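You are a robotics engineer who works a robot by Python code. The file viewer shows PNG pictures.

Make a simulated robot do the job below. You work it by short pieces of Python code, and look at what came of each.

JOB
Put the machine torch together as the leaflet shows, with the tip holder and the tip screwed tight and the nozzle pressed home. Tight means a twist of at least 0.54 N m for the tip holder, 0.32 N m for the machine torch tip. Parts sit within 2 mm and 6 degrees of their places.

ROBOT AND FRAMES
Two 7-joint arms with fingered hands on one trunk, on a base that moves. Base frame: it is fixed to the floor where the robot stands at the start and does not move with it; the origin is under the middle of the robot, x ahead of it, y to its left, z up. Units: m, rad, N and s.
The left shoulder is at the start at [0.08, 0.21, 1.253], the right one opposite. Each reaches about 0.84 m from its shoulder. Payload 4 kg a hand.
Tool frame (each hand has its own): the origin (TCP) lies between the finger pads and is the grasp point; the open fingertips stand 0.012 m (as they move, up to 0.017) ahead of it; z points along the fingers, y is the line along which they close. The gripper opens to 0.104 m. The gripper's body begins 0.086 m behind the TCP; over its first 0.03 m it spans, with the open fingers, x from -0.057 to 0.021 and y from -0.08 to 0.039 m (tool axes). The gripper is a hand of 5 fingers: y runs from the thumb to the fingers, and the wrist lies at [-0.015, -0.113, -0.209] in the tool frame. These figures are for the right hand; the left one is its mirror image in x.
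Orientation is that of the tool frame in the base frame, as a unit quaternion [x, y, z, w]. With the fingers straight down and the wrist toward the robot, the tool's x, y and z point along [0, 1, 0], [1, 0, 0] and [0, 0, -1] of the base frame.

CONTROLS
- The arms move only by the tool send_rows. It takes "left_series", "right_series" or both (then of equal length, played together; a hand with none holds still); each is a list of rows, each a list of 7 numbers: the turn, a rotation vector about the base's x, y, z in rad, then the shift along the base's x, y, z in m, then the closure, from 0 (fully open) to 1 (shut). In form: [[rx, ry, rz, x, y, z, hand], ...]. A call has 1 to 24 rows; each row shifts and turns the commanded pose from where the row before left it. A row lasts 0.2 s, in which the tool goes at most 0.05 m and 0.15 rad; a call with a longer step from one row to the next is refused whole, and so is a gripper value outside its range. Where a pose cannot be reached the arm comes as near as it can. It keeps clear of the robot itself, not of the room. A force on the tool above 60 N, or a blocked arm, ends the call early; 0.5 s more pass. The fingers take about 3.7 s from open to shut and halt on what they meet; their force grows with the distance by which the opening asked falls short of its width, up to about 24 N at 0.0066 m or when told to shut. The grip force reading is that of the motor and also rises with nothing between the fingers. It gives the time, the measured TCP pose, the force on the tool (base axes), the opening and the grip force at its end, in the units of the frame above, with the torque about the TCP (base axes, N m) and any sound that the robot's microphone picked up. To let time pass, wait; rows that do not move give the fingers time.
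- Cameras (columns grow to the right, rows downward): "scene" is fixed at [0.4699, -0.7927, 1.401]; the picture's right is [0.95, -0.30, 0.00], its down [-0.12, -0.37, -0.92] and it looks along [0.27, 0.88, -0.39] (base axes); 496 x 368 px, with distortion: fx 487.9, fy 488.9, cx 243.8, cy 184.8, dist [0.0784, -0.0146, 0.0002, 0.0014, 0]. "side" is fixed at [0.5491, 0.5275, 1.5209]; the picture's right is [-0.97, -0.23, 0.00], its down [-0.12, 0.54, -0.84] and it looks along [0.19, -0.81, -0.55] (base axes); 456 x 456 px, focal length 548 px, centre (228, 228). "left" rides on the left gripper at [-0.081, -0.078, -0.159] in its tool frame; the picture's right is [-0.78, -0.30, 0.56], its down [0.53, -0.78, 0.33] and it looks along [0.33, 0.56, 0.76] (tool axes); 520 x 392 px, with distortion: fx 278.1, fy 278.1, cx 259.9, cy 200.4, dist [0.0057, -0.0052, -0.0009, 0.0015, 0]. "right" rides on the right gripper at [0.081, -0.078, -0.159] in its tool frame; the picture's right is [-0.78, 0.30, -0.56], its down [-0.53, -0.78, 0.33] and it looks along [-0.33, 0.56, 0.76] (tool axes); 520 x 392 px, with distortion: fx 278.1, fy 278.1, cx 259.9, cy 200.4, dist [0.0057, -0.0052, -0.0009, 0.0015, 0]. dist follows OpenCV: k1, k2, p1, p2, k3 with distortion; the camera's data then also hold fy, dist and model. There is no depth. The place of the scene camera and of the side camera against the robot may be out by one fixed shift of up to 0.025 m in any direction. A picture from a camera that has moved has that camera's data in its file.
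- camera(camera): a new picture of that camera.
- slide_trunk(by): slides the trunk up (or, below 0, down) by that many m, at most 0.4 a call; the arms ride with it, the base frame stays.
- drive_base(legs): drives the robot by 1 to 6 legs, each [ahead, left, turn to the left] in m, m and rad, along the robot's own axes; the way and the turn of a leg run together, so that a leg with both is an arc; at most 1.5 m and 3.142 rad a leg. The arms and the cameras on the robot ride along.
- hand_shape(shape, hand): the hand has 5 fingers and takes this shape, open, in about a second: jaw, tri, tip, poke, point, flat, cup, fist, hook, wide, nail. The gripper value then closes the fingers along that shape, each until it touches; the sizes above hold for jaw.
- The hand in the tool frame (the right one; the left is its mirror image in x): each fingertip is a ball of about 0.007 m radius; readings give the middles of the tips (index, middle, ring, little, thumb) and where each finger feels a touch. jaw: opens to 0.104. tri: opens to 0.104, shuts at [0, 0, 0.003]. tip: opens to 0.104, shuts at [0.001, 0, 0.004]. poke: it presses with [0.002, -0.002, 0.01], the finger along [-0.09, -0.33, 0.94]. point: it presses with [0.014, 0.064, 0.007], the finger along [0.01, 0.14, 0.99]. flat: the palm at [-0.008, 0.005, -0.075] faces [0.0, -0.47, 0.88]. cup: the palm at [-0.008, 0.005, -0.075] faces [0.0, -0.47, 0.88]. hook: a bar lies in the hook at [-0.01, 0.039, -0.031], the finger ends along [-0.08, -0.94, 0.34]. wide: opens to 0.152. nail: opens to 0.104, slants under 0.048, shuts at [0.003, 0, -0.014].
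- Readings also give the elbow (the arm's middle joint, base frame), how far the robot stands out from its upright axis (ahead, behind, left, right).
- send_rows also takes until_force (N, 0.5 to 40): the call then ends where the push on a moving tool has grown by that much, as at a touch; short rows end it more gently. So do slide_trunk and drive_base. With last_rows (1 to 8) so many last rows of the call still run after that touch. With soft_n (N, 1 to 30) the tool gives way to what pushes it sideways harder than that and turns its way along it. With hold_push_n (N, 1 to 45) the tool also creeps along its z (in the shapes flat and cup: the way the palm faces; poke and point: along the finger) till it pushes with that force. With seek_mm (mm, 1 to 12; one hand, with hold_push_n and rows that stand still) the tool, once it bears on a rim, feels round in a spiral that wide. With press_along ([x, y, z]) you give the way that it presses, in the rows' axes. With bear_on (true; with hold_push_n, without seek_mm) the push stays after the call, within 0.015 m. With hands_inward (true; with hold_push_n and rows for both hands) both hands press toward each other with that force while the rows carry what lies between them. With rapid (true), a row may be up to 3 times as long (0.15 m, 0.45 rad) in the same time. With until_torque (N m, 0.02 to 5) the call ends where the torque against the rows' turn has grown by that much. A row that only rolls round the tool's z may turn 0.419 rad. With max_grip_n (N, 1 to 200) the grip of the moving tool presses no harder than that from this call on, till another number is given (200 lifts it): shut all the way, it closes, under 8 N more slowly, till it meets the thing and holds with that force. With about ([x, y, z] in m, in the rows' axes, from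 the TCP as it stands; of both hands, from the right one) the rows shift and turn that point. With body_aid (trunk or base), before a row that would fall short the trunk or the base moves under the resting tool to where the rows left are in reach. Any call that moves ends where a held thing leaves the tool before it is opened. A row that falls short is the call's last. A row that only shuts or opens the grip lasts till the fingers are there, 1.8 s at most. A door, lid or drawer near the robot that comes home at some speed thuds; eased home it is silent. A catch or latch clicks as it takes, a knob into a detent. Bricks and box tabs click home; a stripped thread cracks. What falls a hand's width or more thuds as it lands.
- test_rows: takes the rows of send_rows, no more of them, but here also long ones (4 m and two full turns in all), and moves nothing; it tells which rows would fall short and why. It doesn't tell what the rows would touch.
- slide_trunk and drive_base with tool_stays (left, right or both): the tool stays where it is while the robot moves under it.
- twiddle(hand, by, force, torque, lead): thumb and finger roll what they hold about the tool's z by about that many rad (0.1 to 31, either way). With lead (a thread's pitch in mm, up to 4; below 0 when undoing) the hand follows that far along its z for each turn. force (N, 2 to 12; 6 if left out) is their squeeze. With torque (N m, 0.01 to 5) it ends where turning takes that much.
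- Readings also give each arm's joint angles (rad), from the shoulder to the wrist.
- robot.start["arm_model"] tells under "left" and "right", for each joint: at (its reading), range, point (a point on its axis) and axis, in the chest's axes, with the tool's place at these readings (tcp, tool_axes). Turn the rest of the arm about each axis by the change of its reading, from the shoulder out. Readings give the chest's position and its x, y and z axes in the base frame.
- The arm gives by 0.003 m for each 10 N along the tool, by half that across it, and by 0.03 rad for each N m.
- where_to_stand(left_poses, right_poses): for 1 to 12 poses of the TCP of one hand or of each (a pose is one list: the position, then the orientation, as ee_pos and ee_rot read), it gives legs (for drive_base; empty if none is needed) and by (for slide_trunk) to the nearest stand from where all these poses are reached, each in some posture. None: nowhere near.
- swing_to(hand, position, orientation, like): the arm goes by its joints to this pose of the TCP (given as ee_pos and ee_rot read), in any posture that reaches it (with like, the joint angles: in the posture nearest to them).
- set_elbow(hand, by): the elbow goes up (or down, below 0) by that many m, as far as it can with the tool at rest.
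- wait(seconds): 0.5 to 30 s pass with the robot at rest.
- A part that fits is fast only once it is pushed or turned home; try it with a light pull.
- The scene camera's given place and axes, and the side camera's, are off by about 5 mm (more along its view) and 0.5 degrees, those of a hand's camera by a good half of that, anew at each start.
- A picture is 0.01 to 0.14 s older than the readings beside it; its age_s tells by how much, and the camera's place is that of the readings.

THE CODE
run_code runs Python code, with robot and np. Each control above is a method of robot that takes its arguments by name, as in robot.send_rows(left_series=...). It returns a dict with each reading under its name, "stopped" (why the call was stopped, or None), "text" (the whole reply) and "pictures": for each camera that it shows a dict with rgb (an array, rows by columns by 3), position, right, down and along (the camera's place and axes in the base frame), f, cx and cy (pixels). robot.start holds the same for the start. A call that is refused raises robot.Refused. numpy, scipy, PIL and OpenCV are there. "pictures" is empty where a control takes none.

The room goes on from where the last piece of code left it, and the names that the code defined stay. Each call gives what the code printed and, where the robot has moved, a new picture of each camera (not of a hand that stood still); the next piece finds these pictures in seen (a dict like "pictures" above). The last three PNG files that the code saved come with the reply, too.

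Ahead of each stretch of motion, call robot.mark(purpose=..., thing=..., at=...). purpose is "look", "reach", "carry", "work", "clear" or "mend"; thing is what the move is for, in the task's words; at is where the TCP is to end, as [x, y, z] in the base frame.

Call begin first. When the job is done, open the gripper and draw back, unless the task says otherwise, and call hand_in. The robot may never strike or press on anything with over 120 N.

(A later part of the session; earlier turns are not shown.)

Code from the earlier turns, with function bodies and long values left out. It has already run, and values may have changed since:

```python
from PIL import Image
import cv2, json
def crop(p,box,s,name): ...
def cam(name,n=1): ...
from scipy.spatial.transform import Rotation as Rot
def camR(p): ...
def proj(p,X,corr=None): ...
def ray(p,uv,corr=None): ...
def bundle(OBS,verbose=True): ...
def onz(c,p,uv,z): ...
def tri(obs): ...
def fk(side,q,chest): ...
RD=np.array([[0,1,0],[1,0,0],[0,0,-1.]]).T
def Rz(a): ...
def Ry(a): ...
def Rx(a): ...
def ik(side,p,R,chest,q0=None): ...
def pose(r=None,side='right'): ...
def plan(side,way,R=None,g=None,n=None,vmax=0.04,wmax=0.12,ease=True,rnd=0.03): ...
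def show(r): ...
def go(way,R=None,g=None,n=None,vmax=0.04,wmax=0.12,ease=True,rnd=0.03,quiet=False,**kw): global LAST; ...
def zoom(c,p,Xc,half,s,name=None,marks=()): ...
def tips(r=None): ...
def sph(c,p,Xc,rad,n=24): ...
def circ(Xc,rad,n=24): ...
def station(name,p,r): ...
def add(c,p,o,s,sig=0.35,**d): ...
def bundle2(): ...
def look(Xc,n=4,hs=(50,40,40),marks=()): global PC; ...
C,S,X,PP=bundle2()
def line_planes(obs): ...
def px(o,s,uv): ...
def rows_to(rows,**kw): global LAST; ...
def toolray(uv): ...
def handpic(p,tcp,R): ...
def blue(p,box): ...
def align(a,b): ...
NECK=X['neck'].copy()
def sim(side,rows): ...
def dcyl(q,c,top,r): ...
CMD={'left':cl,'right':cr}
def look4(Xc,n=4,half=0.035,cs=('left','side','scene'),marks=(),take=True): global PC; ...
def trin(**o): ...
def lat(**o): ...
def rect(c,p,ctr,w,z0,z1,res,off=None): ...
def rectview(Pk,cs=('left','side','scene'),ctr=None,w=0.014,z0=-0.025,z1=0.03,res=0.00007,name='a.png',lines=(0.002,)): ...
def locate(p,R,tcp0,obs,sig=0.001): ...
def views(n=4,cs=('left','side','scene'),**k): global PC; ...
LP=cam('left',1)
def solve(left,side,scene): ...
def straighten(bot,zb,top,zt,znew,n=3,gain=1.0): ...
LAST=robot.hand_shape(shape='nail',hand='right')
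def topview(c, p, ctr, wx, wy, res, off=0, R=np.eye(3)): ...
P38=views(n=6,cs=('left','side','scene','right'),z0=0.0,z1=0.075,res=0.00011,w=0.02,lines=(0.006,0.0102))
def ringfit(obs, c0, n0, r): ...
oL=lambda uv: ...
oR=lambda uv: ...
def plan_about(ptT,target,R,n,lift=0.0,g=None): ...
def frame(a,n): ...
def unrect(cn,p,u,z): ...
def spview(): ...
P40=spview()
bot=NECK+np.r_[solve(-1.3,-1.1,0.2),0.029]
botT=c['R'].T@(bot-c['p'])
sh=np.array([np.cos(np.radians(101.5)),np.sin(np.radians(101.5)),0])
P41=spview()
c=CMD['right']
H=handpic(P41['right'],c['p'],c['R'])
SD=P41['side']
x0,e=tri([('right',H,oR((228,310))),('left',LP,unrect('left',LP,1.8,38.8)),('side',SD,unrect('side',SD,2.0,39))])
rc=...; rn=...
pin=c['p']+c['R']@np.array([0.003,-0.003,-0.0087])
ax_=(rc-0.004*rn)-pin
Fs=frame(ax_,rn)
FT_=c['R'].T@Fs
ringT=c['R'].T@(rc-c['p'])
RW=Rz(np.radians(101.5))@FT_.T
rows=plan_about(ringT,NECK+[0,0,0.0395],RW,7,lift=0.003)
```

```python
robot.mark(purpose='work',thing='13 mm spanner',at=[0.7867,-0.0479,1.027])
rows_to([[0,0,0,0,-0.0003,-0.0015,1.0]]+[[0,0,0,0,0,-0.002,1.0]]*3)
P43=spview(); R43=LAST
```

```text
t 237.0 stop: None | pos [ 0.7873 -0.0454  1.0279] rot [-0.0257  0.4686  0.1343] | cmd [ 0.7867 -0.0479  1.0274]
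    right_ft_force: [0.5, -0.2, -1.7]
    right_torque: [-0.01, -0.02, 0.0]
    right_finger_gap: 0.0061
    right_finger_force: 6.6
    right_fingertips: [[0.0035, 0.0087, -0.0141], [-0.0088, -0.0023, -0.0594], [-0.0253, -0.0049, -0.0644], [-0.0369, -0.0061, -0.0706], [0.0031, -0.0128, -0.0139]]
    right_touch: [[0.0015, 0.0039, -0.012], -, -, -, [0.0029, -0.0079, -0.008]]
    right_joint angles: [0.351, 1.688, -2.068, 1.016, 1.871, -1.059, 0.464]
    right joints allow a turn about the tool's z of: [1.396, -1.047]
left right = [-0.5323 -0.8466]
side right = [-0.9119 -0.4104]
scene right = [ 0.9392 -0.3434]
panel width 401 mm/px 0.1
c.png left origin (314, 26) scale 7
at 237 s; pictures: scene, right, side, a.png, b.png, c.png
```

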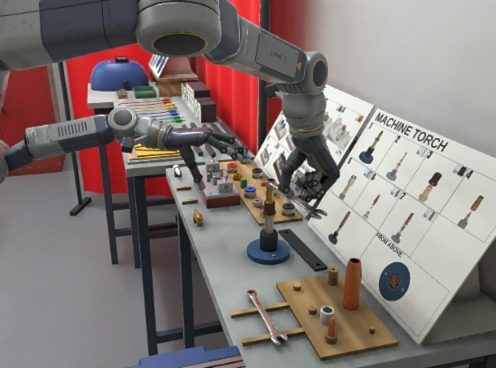

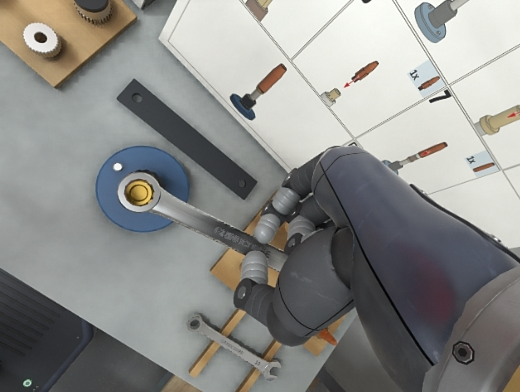

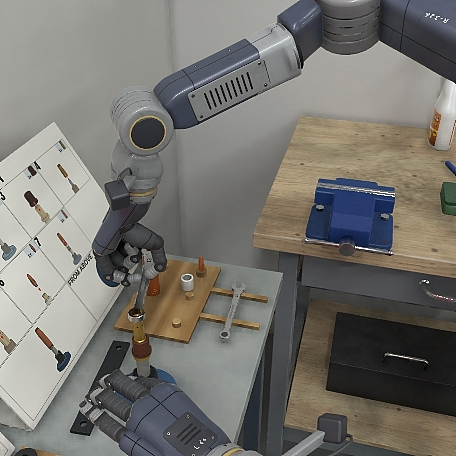

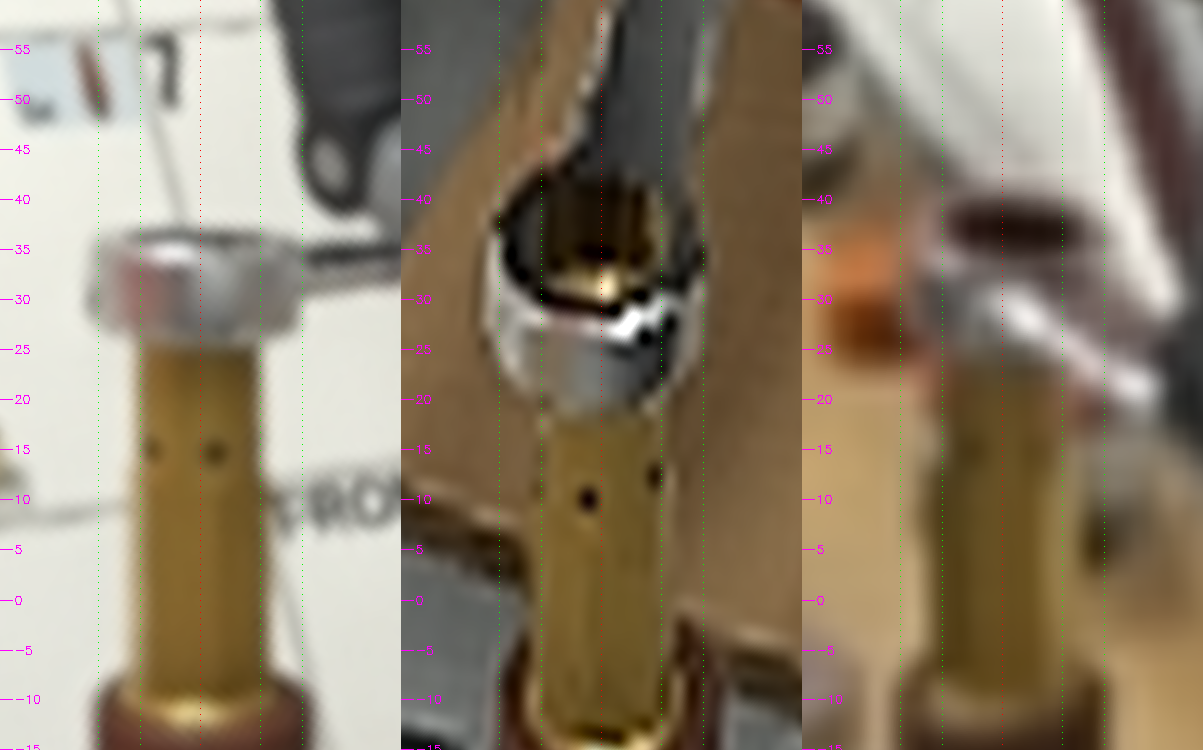

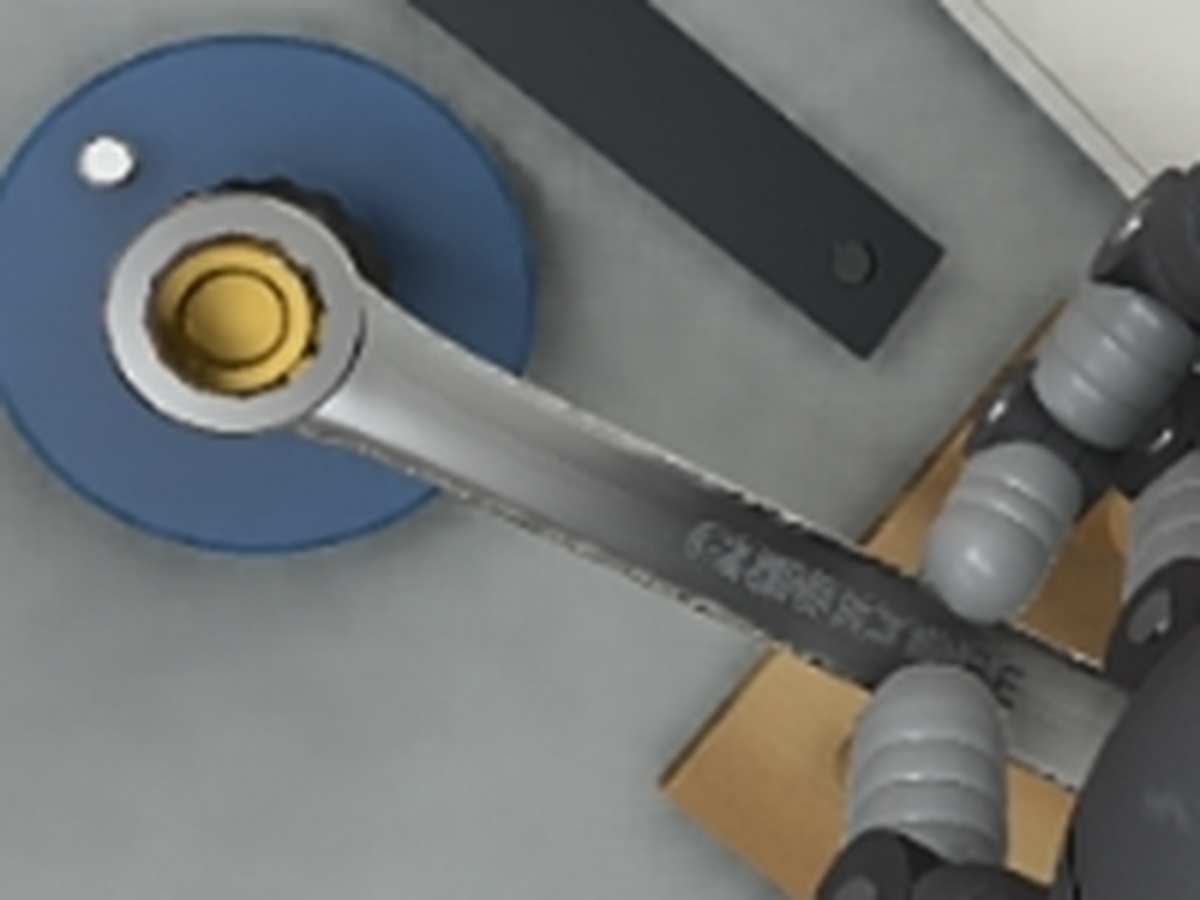

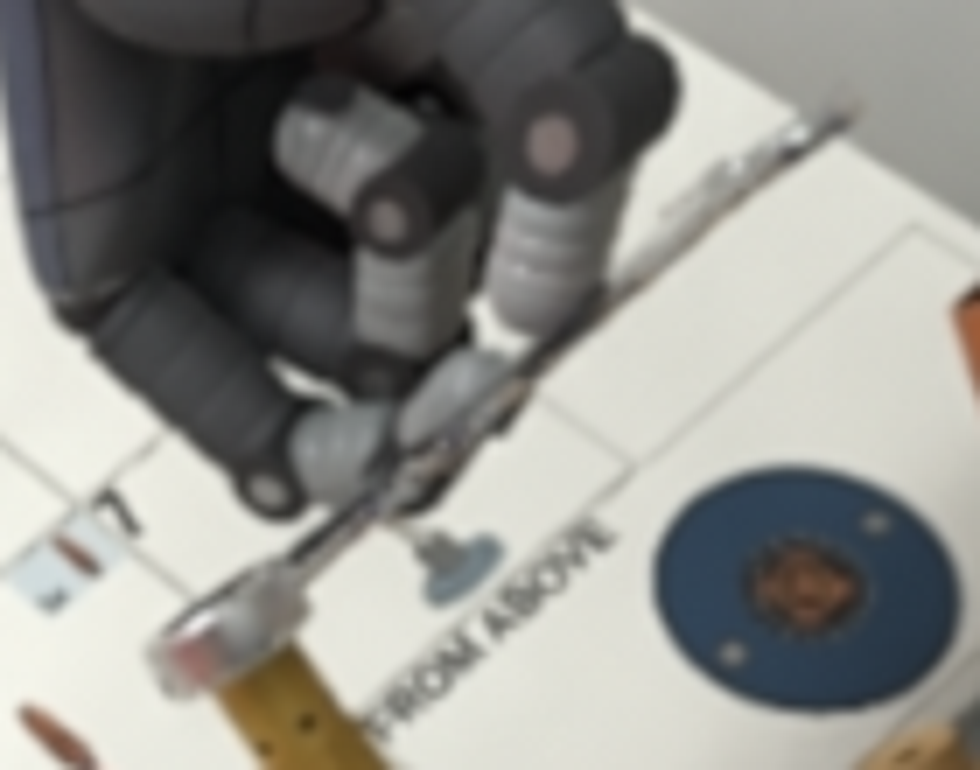

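```python
rows_to([[0,0,0,-0.0006,-0.0001,0.001,1.0],[0,0,0,-0.0005,0,0,1.0],[0,0,0,0,0,-0.001,1.0],[0,0,0,0,0,-0.001,1.0]])
P44=spview(); R44=LAST
```

```text
t 238.2 stop: None | pos [ 0.7857 -0.0469  1.0271] rot [-0.0257  0.4683  0.1356] | cmd [ 0.7856 -0.048   1.0264]
    right_ft_force: [-0.5, 0.3, -1.2]
    right_torque: [0.03, 0.01, 0.0]
    right_finger_gap: 0.0059
    right_finger_force: 7.7
    right_fingertips: [[0.0035, 0.0087, -0.0141], [-0.0088, -0.0023, -0.0594], [-0.0253, -0.0049, -0.0644], [-0.0369, -0.0061, -0.0706], [0.0031, -0.0128, -0.0139]]
    right_touch: [[0.002, 0.0057, -0.0116], -, -, -, [0.0003, -0.0083, -0.0069]]
    right_joint angles: [0.354, 1.688, -2.07, 1.025, 1.866, -1.056, 0.471]
    right joints allow a turn about the tool's z of: [1.396, -1.222]
left right = [-0.5323 -0.8466]
side right = [-0.9119 -0.4104]
scene right = [ 0.9392 -0.3434]
panel width 401 mm/px 0.1
c.png left origin (314, 26) scale 7
at 238 s; pictures: scene, side, a.png, b.png, c.png
```

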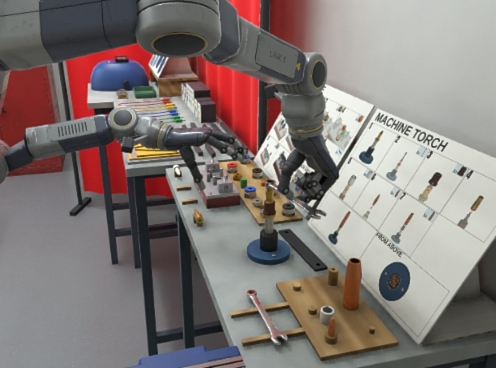

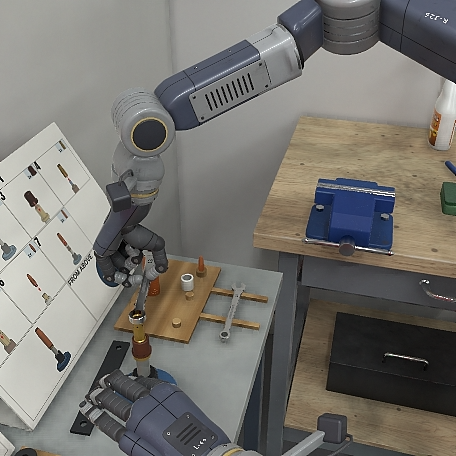

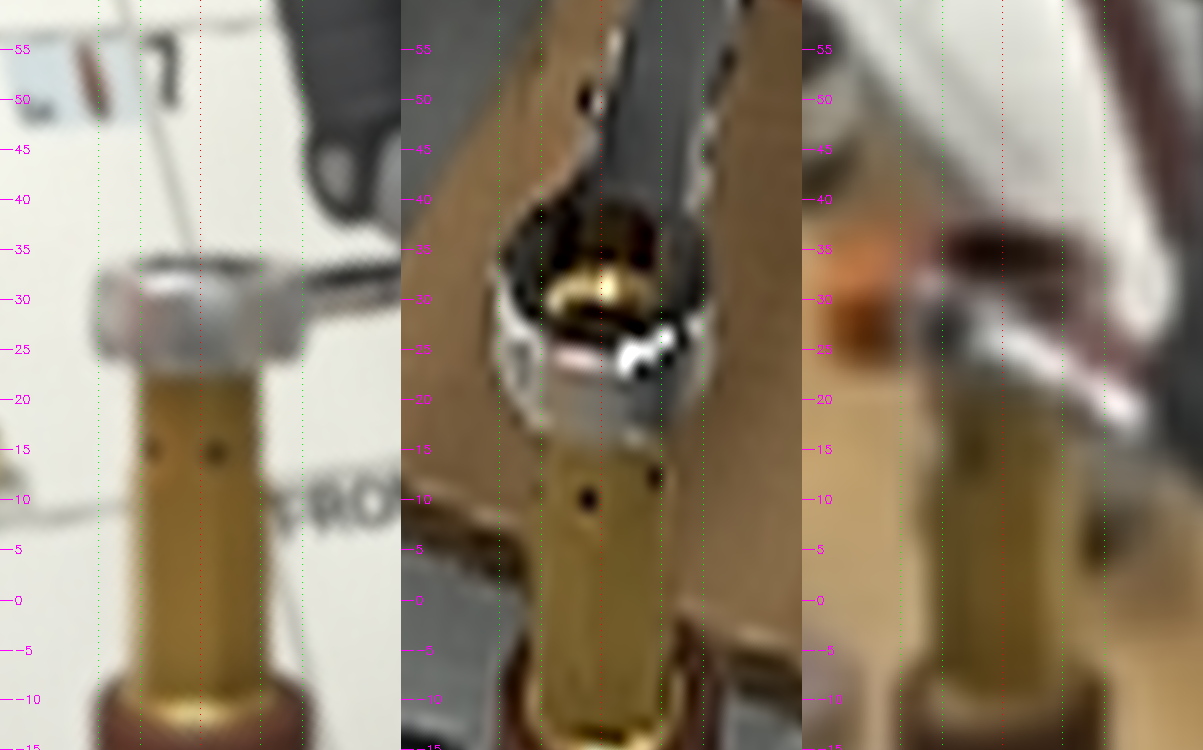

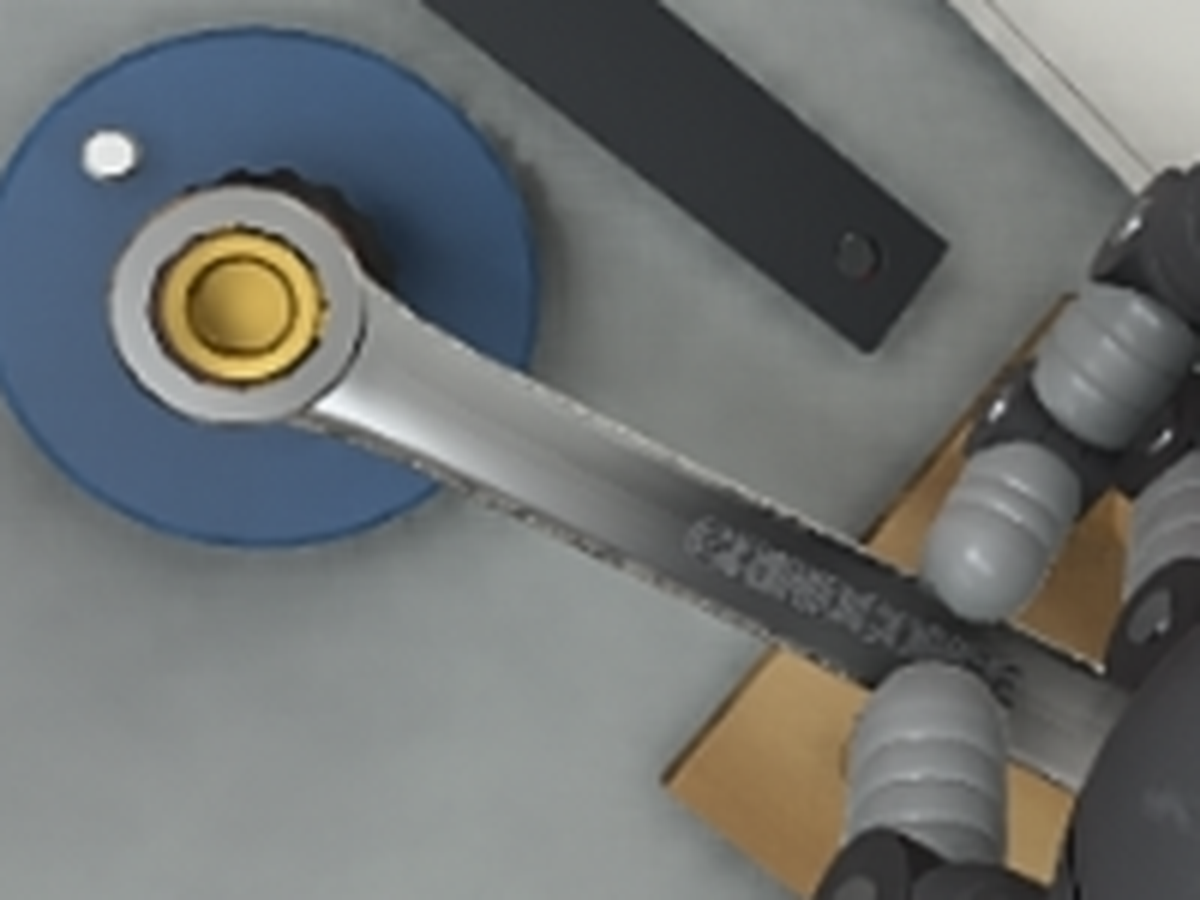

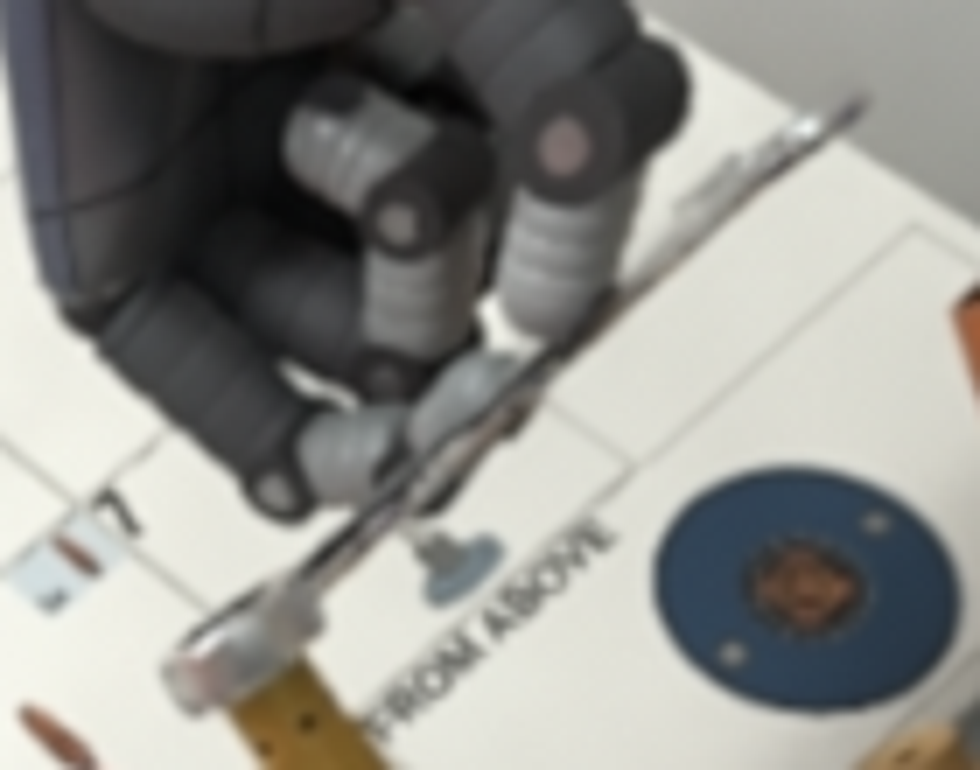

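```python
def spokes(im,angs,r0,r1,ctr=None):
    im=im.copy(); m=im.shape[0]//2; cx,cy=ctr or (m,m)
    for a in angs:
        a=np.radians(a); d=np.array([-np.sin(a),-np.cos(a)])
        cv2.line(im,(int(cx+r0*d[0]),int(cy+r0*d[1])),(int(cx+r1*d[0]),int(cy+r1*d[1])),(0,255,0),1)
    return im
H=P44['right']; ctr=onz('right',H,oR((238,307)),NECK[2]+0.0328)
ims=[spokes(topview('right',H,ctr,0.012,0.012,0.00005),np.arange(11.5,360,30),160,200)]
for Pk in(P38,P40):
    ims.append(spokes(topview('right',Pk['right'],NECK-[0,0,0.009],0.012,0.012,0.00005),np.arange(41.5,360,60),100,200))
Image.fromarray(np.hstack(ims)).save('a.png')
m=onz('right',H,oR((780,585)),NECK[2]+0.03); v=ctr-m; print(np.degrees(np.arctan2(v[1],v[0])))
for Pk,uv in((P38,(152,425)),(P40,(238,484))):
    o,d=ray(Pk['right'],oR(uv),C['right']); print(onz('right',Pk['right'],oR(uv),NECK[2]+0.0152)-NECK)
```

```text
101.47428827845717
[-0.0038 -0.0032  0.0152]
[-0.0029 -0.0041  0.0152]
at 238 s; pictures: a.png
```

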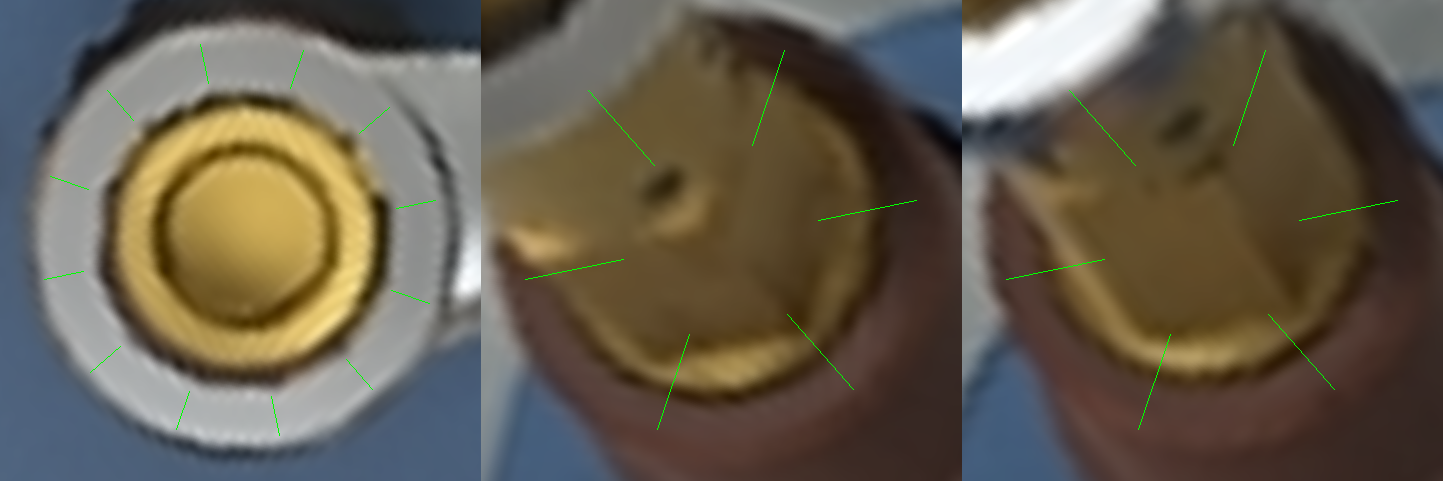

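```python
def arc(dang,n,dz=0.0,ctr=None):
    ctr=NECK if ctr is None else ctr
    c=CMD['right']; p=c['p'].copy(); rows=[]
    for i in range(n):
        q=ctr+Rz(dang/n)@(p-ctr)+[0,0,dz/n]; rows.append([0,0,dang/n]+list(q-p)+[c['g']]); p=q
    return rows
robot.mark(purpose='work',thing='13 mm spanner',at=[0.7877,-0.0476,1.008])
rows_to(arc(np.radians(1.5),4,-0.010)+[[0,0,0,0,0,-0.002,1.0]]*4,until_force=3)
P45=spview(); R45=LAST
```

```text
t 240.2 stop: None | pos [ 0.7875 -0.0444  1.0076] rot [-0.0357  0.4672  0.1615] | cmd [ 0.7877 -0.0476  1.0084]
    right_ft_force: [-0.7, 2.2, 1.2]
    right_torque: [0.0, 0.01, 0.04]
    right_finger_gap: 0.0054
    right_finger_force: 6.9
    right_fingertips: [[0.0043, 0.0086, -0.0122], [-0.0088, -0.0023, -0.0594], [-0.0253, -0.0049, -0.0644], [-0.0369, -0.0061, -0.0706], [0.003, -0.0129, -0.0152]]
    right_touch: [[0.0018, 0.0051, -0.0094], -, -, -, [0.0068, -0.008, -0.0064]]
    right_joint angles: [0.335, 1.653, -2.096, 0.991, 1.869, -1.021, 0.435]
    right joints allow a turn about the tool's z of: [1.396, -1.047]
left right = [-0.5323 -0.8466]
side right = [-0.9119 -0.4104]
scene right = [ 0.9392 -0.3434]
panel width 401 mm/px 0.1
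c.png left origin (314, 26) scale 7
at 240 s; pictures: scene, right, side, a.png, b.png, c.png
```

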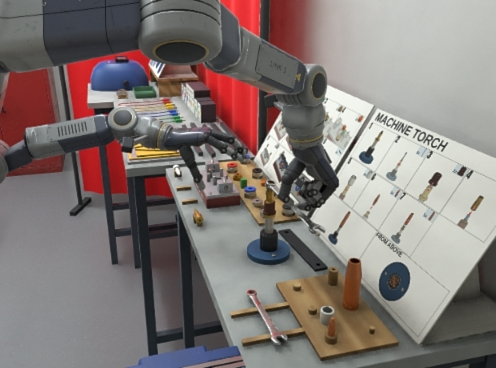

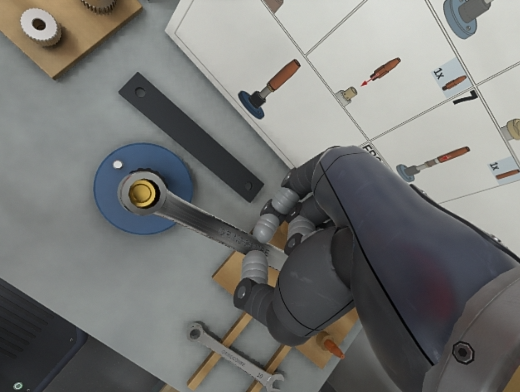

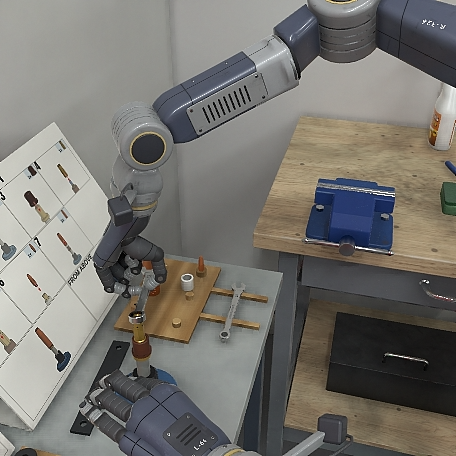

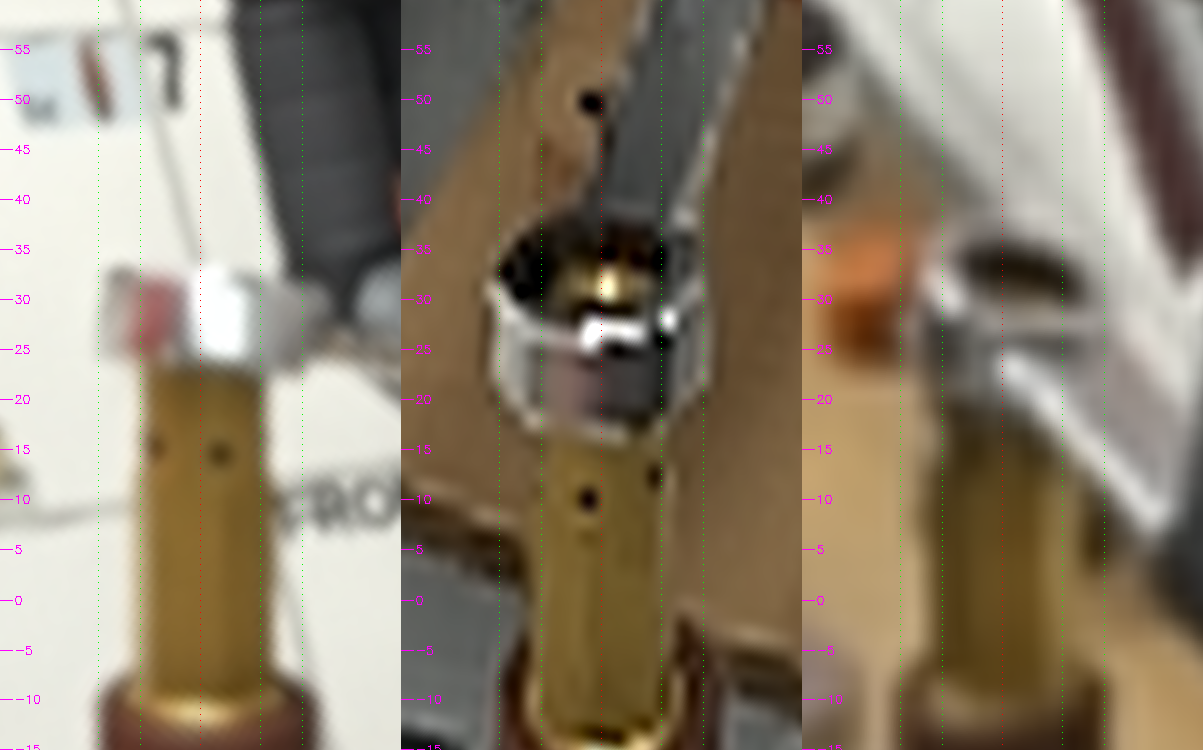

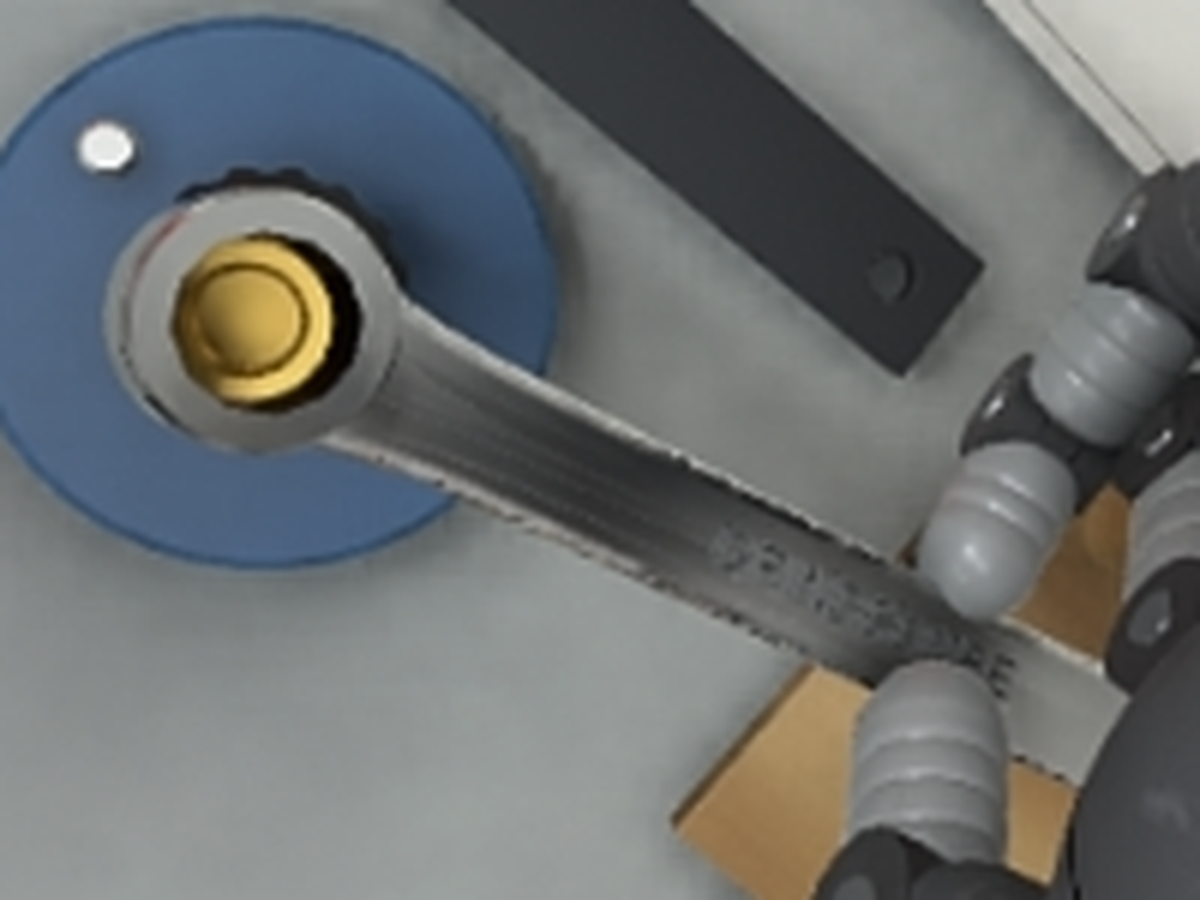

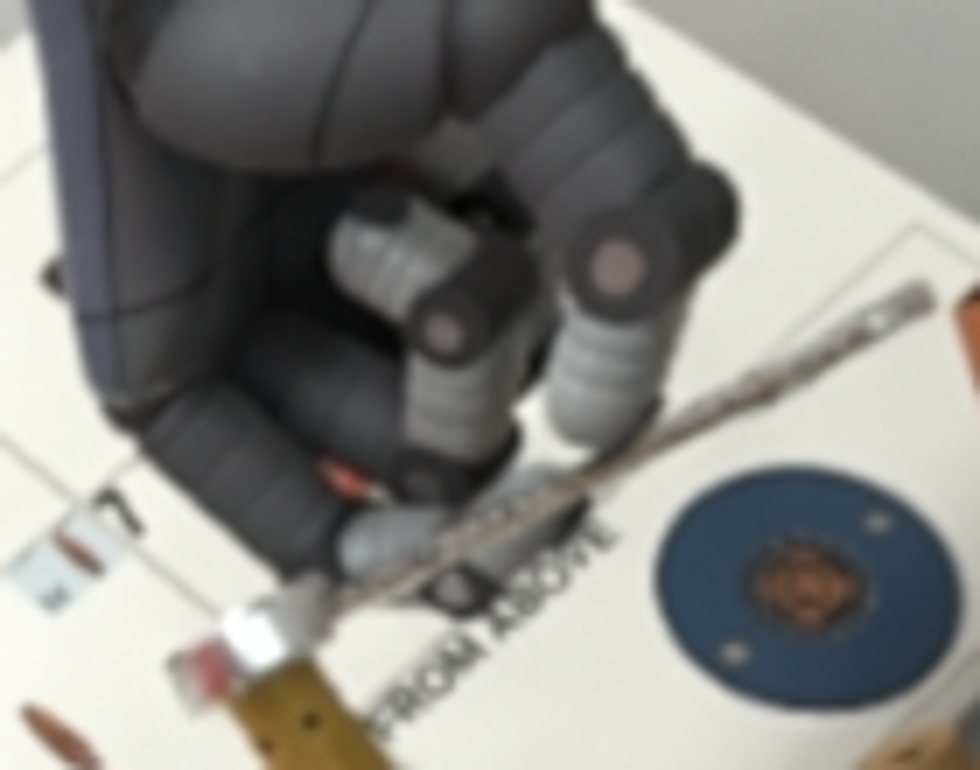

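```python
rad=np.array([np.cos(np.radians(103)),np.sin(np.radians(103)),0])
def st(dr,dz,dt=0.0): return [0,0,0]+list(dr*rad+dt*np.array([rad[1],-rad[0],0])+[0,0,dz])+[CMD['right']['g']]
robot.mark(purpose='mend',thing='13 mm spanner',at=[0.7875,-0.0465,1.014])
rows_to([st(0.0004,0.002),st(0.0004,0.002),st(0.0004,0.002),st(0,0),st(0,0),st(0,0)])
P46=spview(); R46=LAST
```

```text
t 241.4 stop: None | pos [ 0.7875 -0.0461  1.0146] rot [-0.0357  0.4645  0.1586] | cmd [ 0.7874 -0.0464  1.0144]
    right_ft_force: [0.0, 0.2, -0.2]
    right_mean force: [-0.15, 0.22, -0.7]
    right_torque: [-0.02, -0.01, -0.01]
    right_finger_gap: 0.0054
    right_finger_force: 7.3
    right_fingertips: [[0.0043, 0.0086, -0.0122], [-0.0088, -0.0023, -0.0594], [-0.0253, -0.0049, -0.0644], [-0.0369, -0.0061, -0.0706], [0.003, -0.0129, -0.0152]]
    right_touch: [[0.0027, 0.005, -0.0109], -, -, -, [0.0024, -0.0074, -0.0073]]
    right_joint angles: [0.34, 1.667, -2.089, 1.005, 1.868, -1.03, 0.445]
    right joints allow a turn about the tool's z of: [1.396, -1.047]
left right = [-0.5323 -0.8466]
side right = [-0.9119 -0.4104]
scene right = [ 0.9392 -0.3434]
panel width 401 mm/px 0.1
c.png left origin (314, 26) scale 7
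at 241 s; pictures: scene, right, side, a.png, b.png, c.png
```

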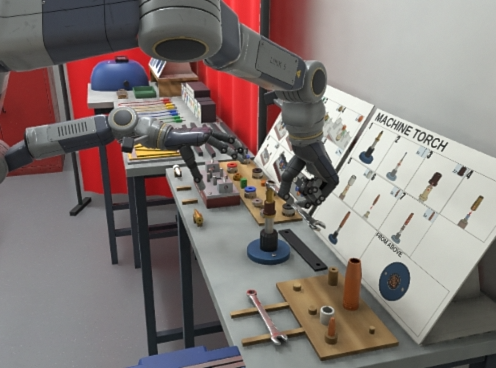

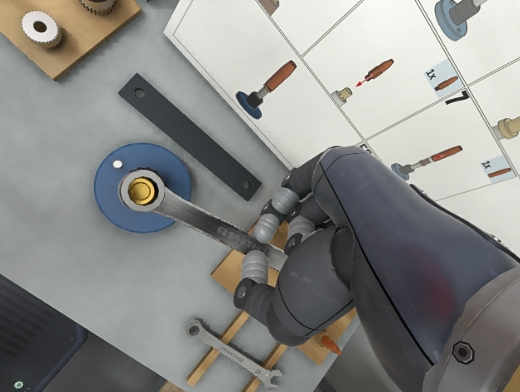

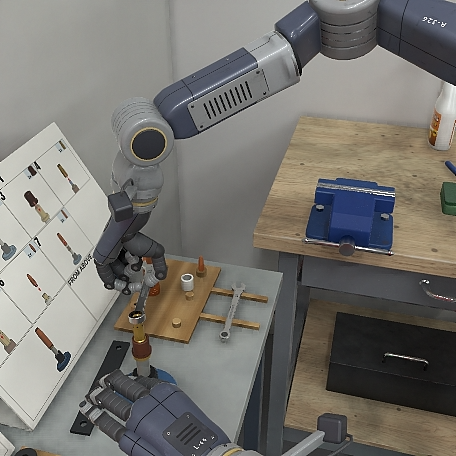

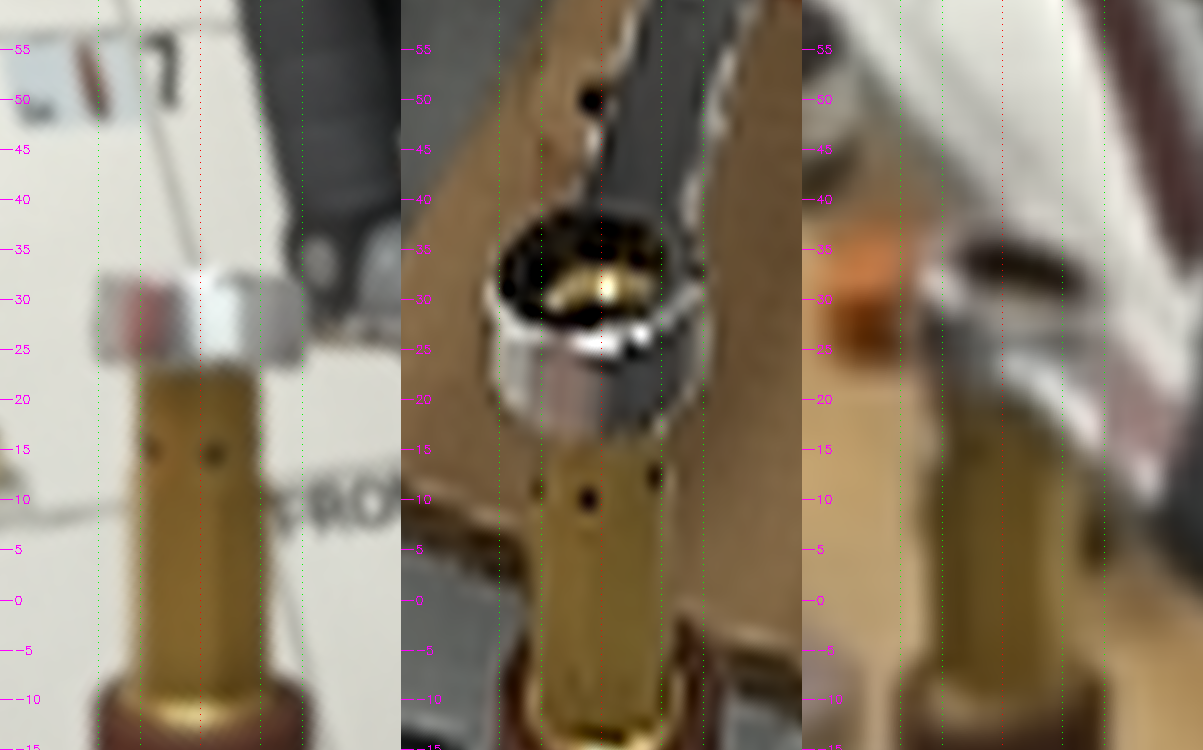

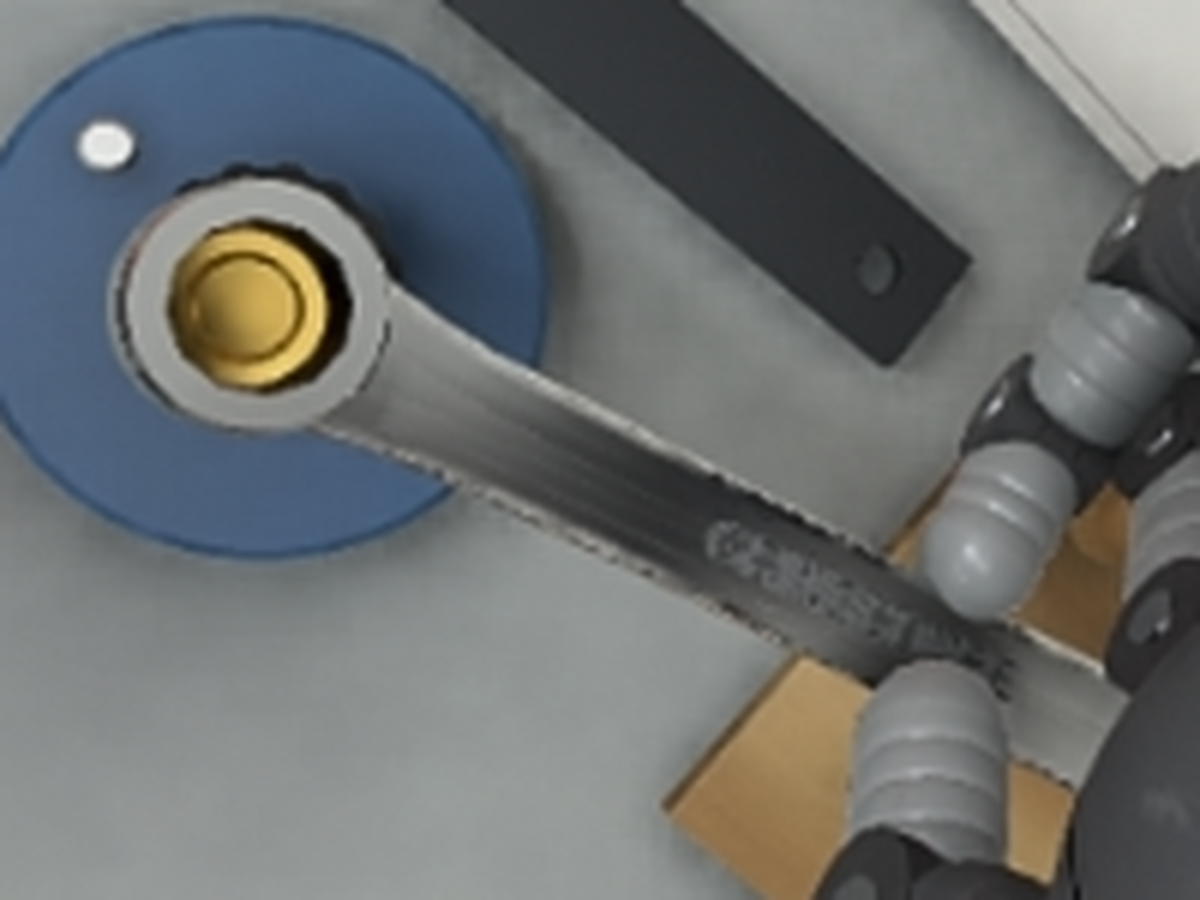

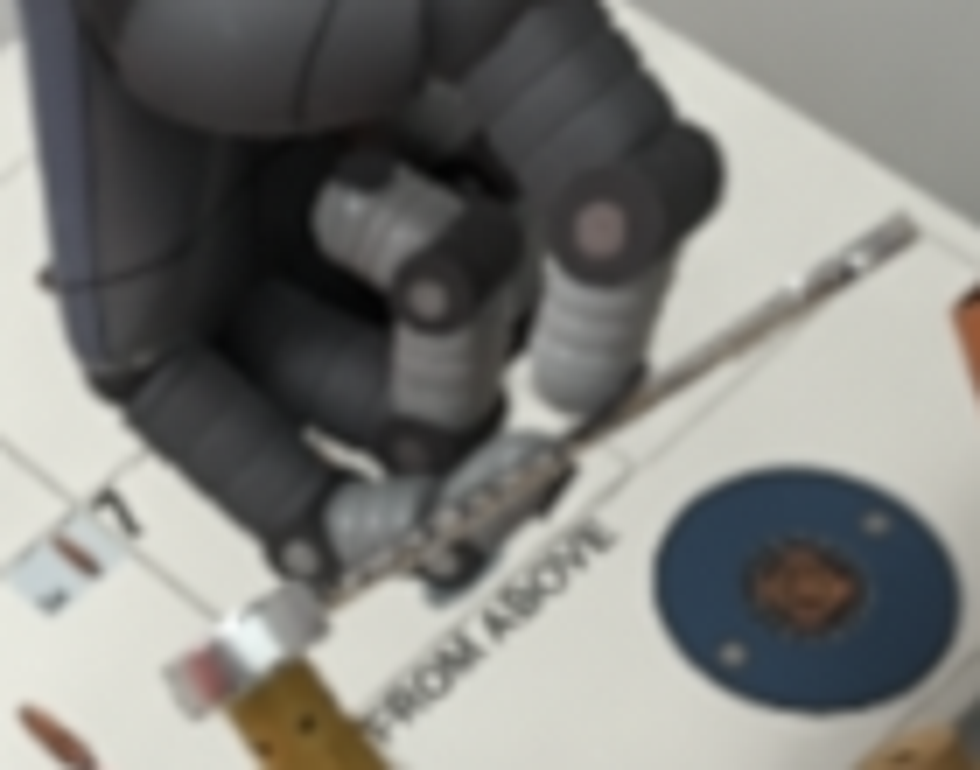

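```python
robot.mark(purpose='reach',thing='13 mm spanner',at=[0.737,0.047,1.015])
r=robot.hand_shape(shape='point',hand='left'); LAST=r
LT=np.array(r['left_fingertips']); print(LT); show(r)
CMD['left']['p']=np.array([0.7105,0.1788,1.0153]); LHOME=dict(CMD['left'])
for yaw,pit in((-0.5,40),(-0.25,35),(-0.1,30)):
    R_=Rz(yaw)@Ry(-np.radians(pit))@RD
    ball=NECK-0.024*rad+[0,0,0.012]; p=ball-R_@LT[0]
    box=[p+R_@np.array([x,y,z]) for x in(-0.005,0.02,0.058) for y,z in((0.041,-0.03),(0.02,-0.012),(-0.01,-0.012),(-0.05,-0.02))]
    print(yaw,pit,p,[round(np.linalg.norm((p+R_@t-NECK)[:2]),3) for t in LT],round(min(np.linalg.norm((b-NECK)[:2]) for b in box),3))
    rows,_=plan('left',[p+[-0.03,0,0.04],p+[0,0,0.035],p],R_,n=16); print(robot.test_rows(left_series=rows)['text'].split('\n')[0])
```

```text
[[-0.0141  0.0671 -0.0016]
 [ 0.0093 -0.007  -0.0555]
 [ 0.0252 -0.0099 -0.0591]
 [ 0.0377 -0.0099 -0.0607]
 [-0.0189  0.0336 -0.0267]]
t 243.0 stop: None | pos [ 0.7874 -0.0459  1.0145] rot [-0.0343  0.4659  0.1586] | cmd [ 0.7874 -0.0464  1.0144]
    right_ft_force: [0.6, -0.7, -1.8]
    right_torque: [0.01, 0.0, 0.0]
    right_finger_gap: 0.006
    right_finger_force: 7.0
    right_fingertips: [[0.0044, 0.009, -0.0136], [-0.0088, -0.0023, -0.0594], [-0.0253, -0.0049, -0.0644], [-0.0369, -0.0061, -0.0706], [0.003, -0.0129, -0.0152]]
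    right_touch: [[0.0036, 0.0042, -0.0109], -, -, -, [0.002, -0.008, -0.007]]
    right_joint angles: [0.34, 1.665, -2.089, 1.005, 1.869, -1.03, 0.443]
-0.5 40 [0.7397 0.0459 0.9749] [np.float64(0.024), np.float64(0.076), np.float64(0.083), np.float64(0.088), np.float64(0.034)] 0.024
every row is in reach
-0.25 35 [0.7283 0.0364 0.9795] [np.float64(0.024), np.float64(0.081), np.float64(0.087), np.float64(0.091), np.float64(0.04)] 0.029
every row is in reach
-0.1 30 [0.7215 0.0291 0.9843] [np.float64(0.024), np.float64(0.083), np.float64(0.089), np.float64(0.093), np.float64(0.044)] 0.031
every row is in reach
at 243 s; pictures: scene, left, side
```

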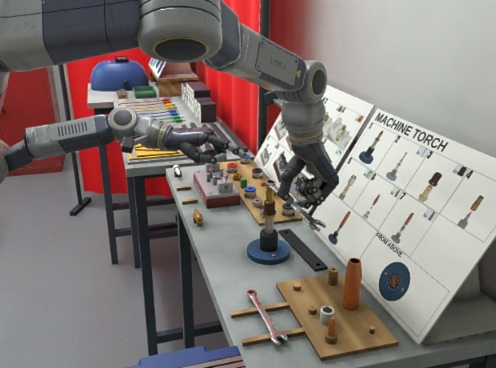

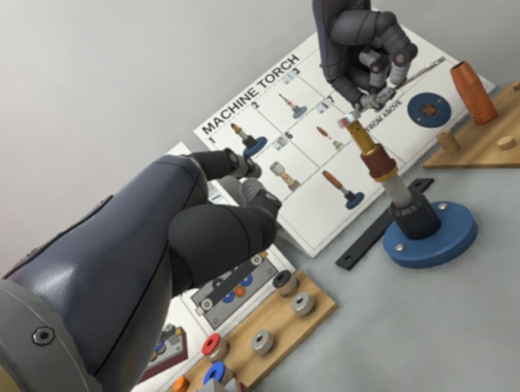

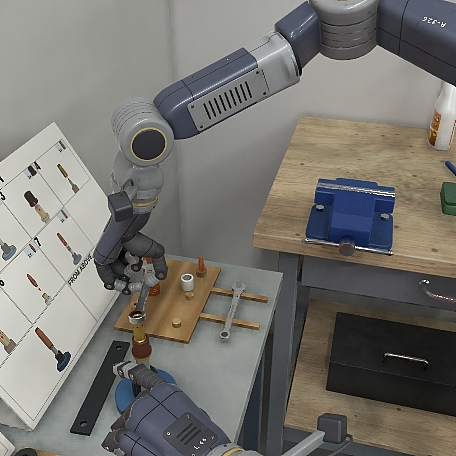

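```python
import inspect
P=spview()
```

```text
left right = [-0.5323 -0.8466]
side right = [-0.9119 -0.4104]
scene right = [ 0.9392 -0.3434]
panel width 401 mm/px 0.1
c.png left origin (314, 26) scale 7
at 243 s; pictures: a.png, b.png, c.png
```

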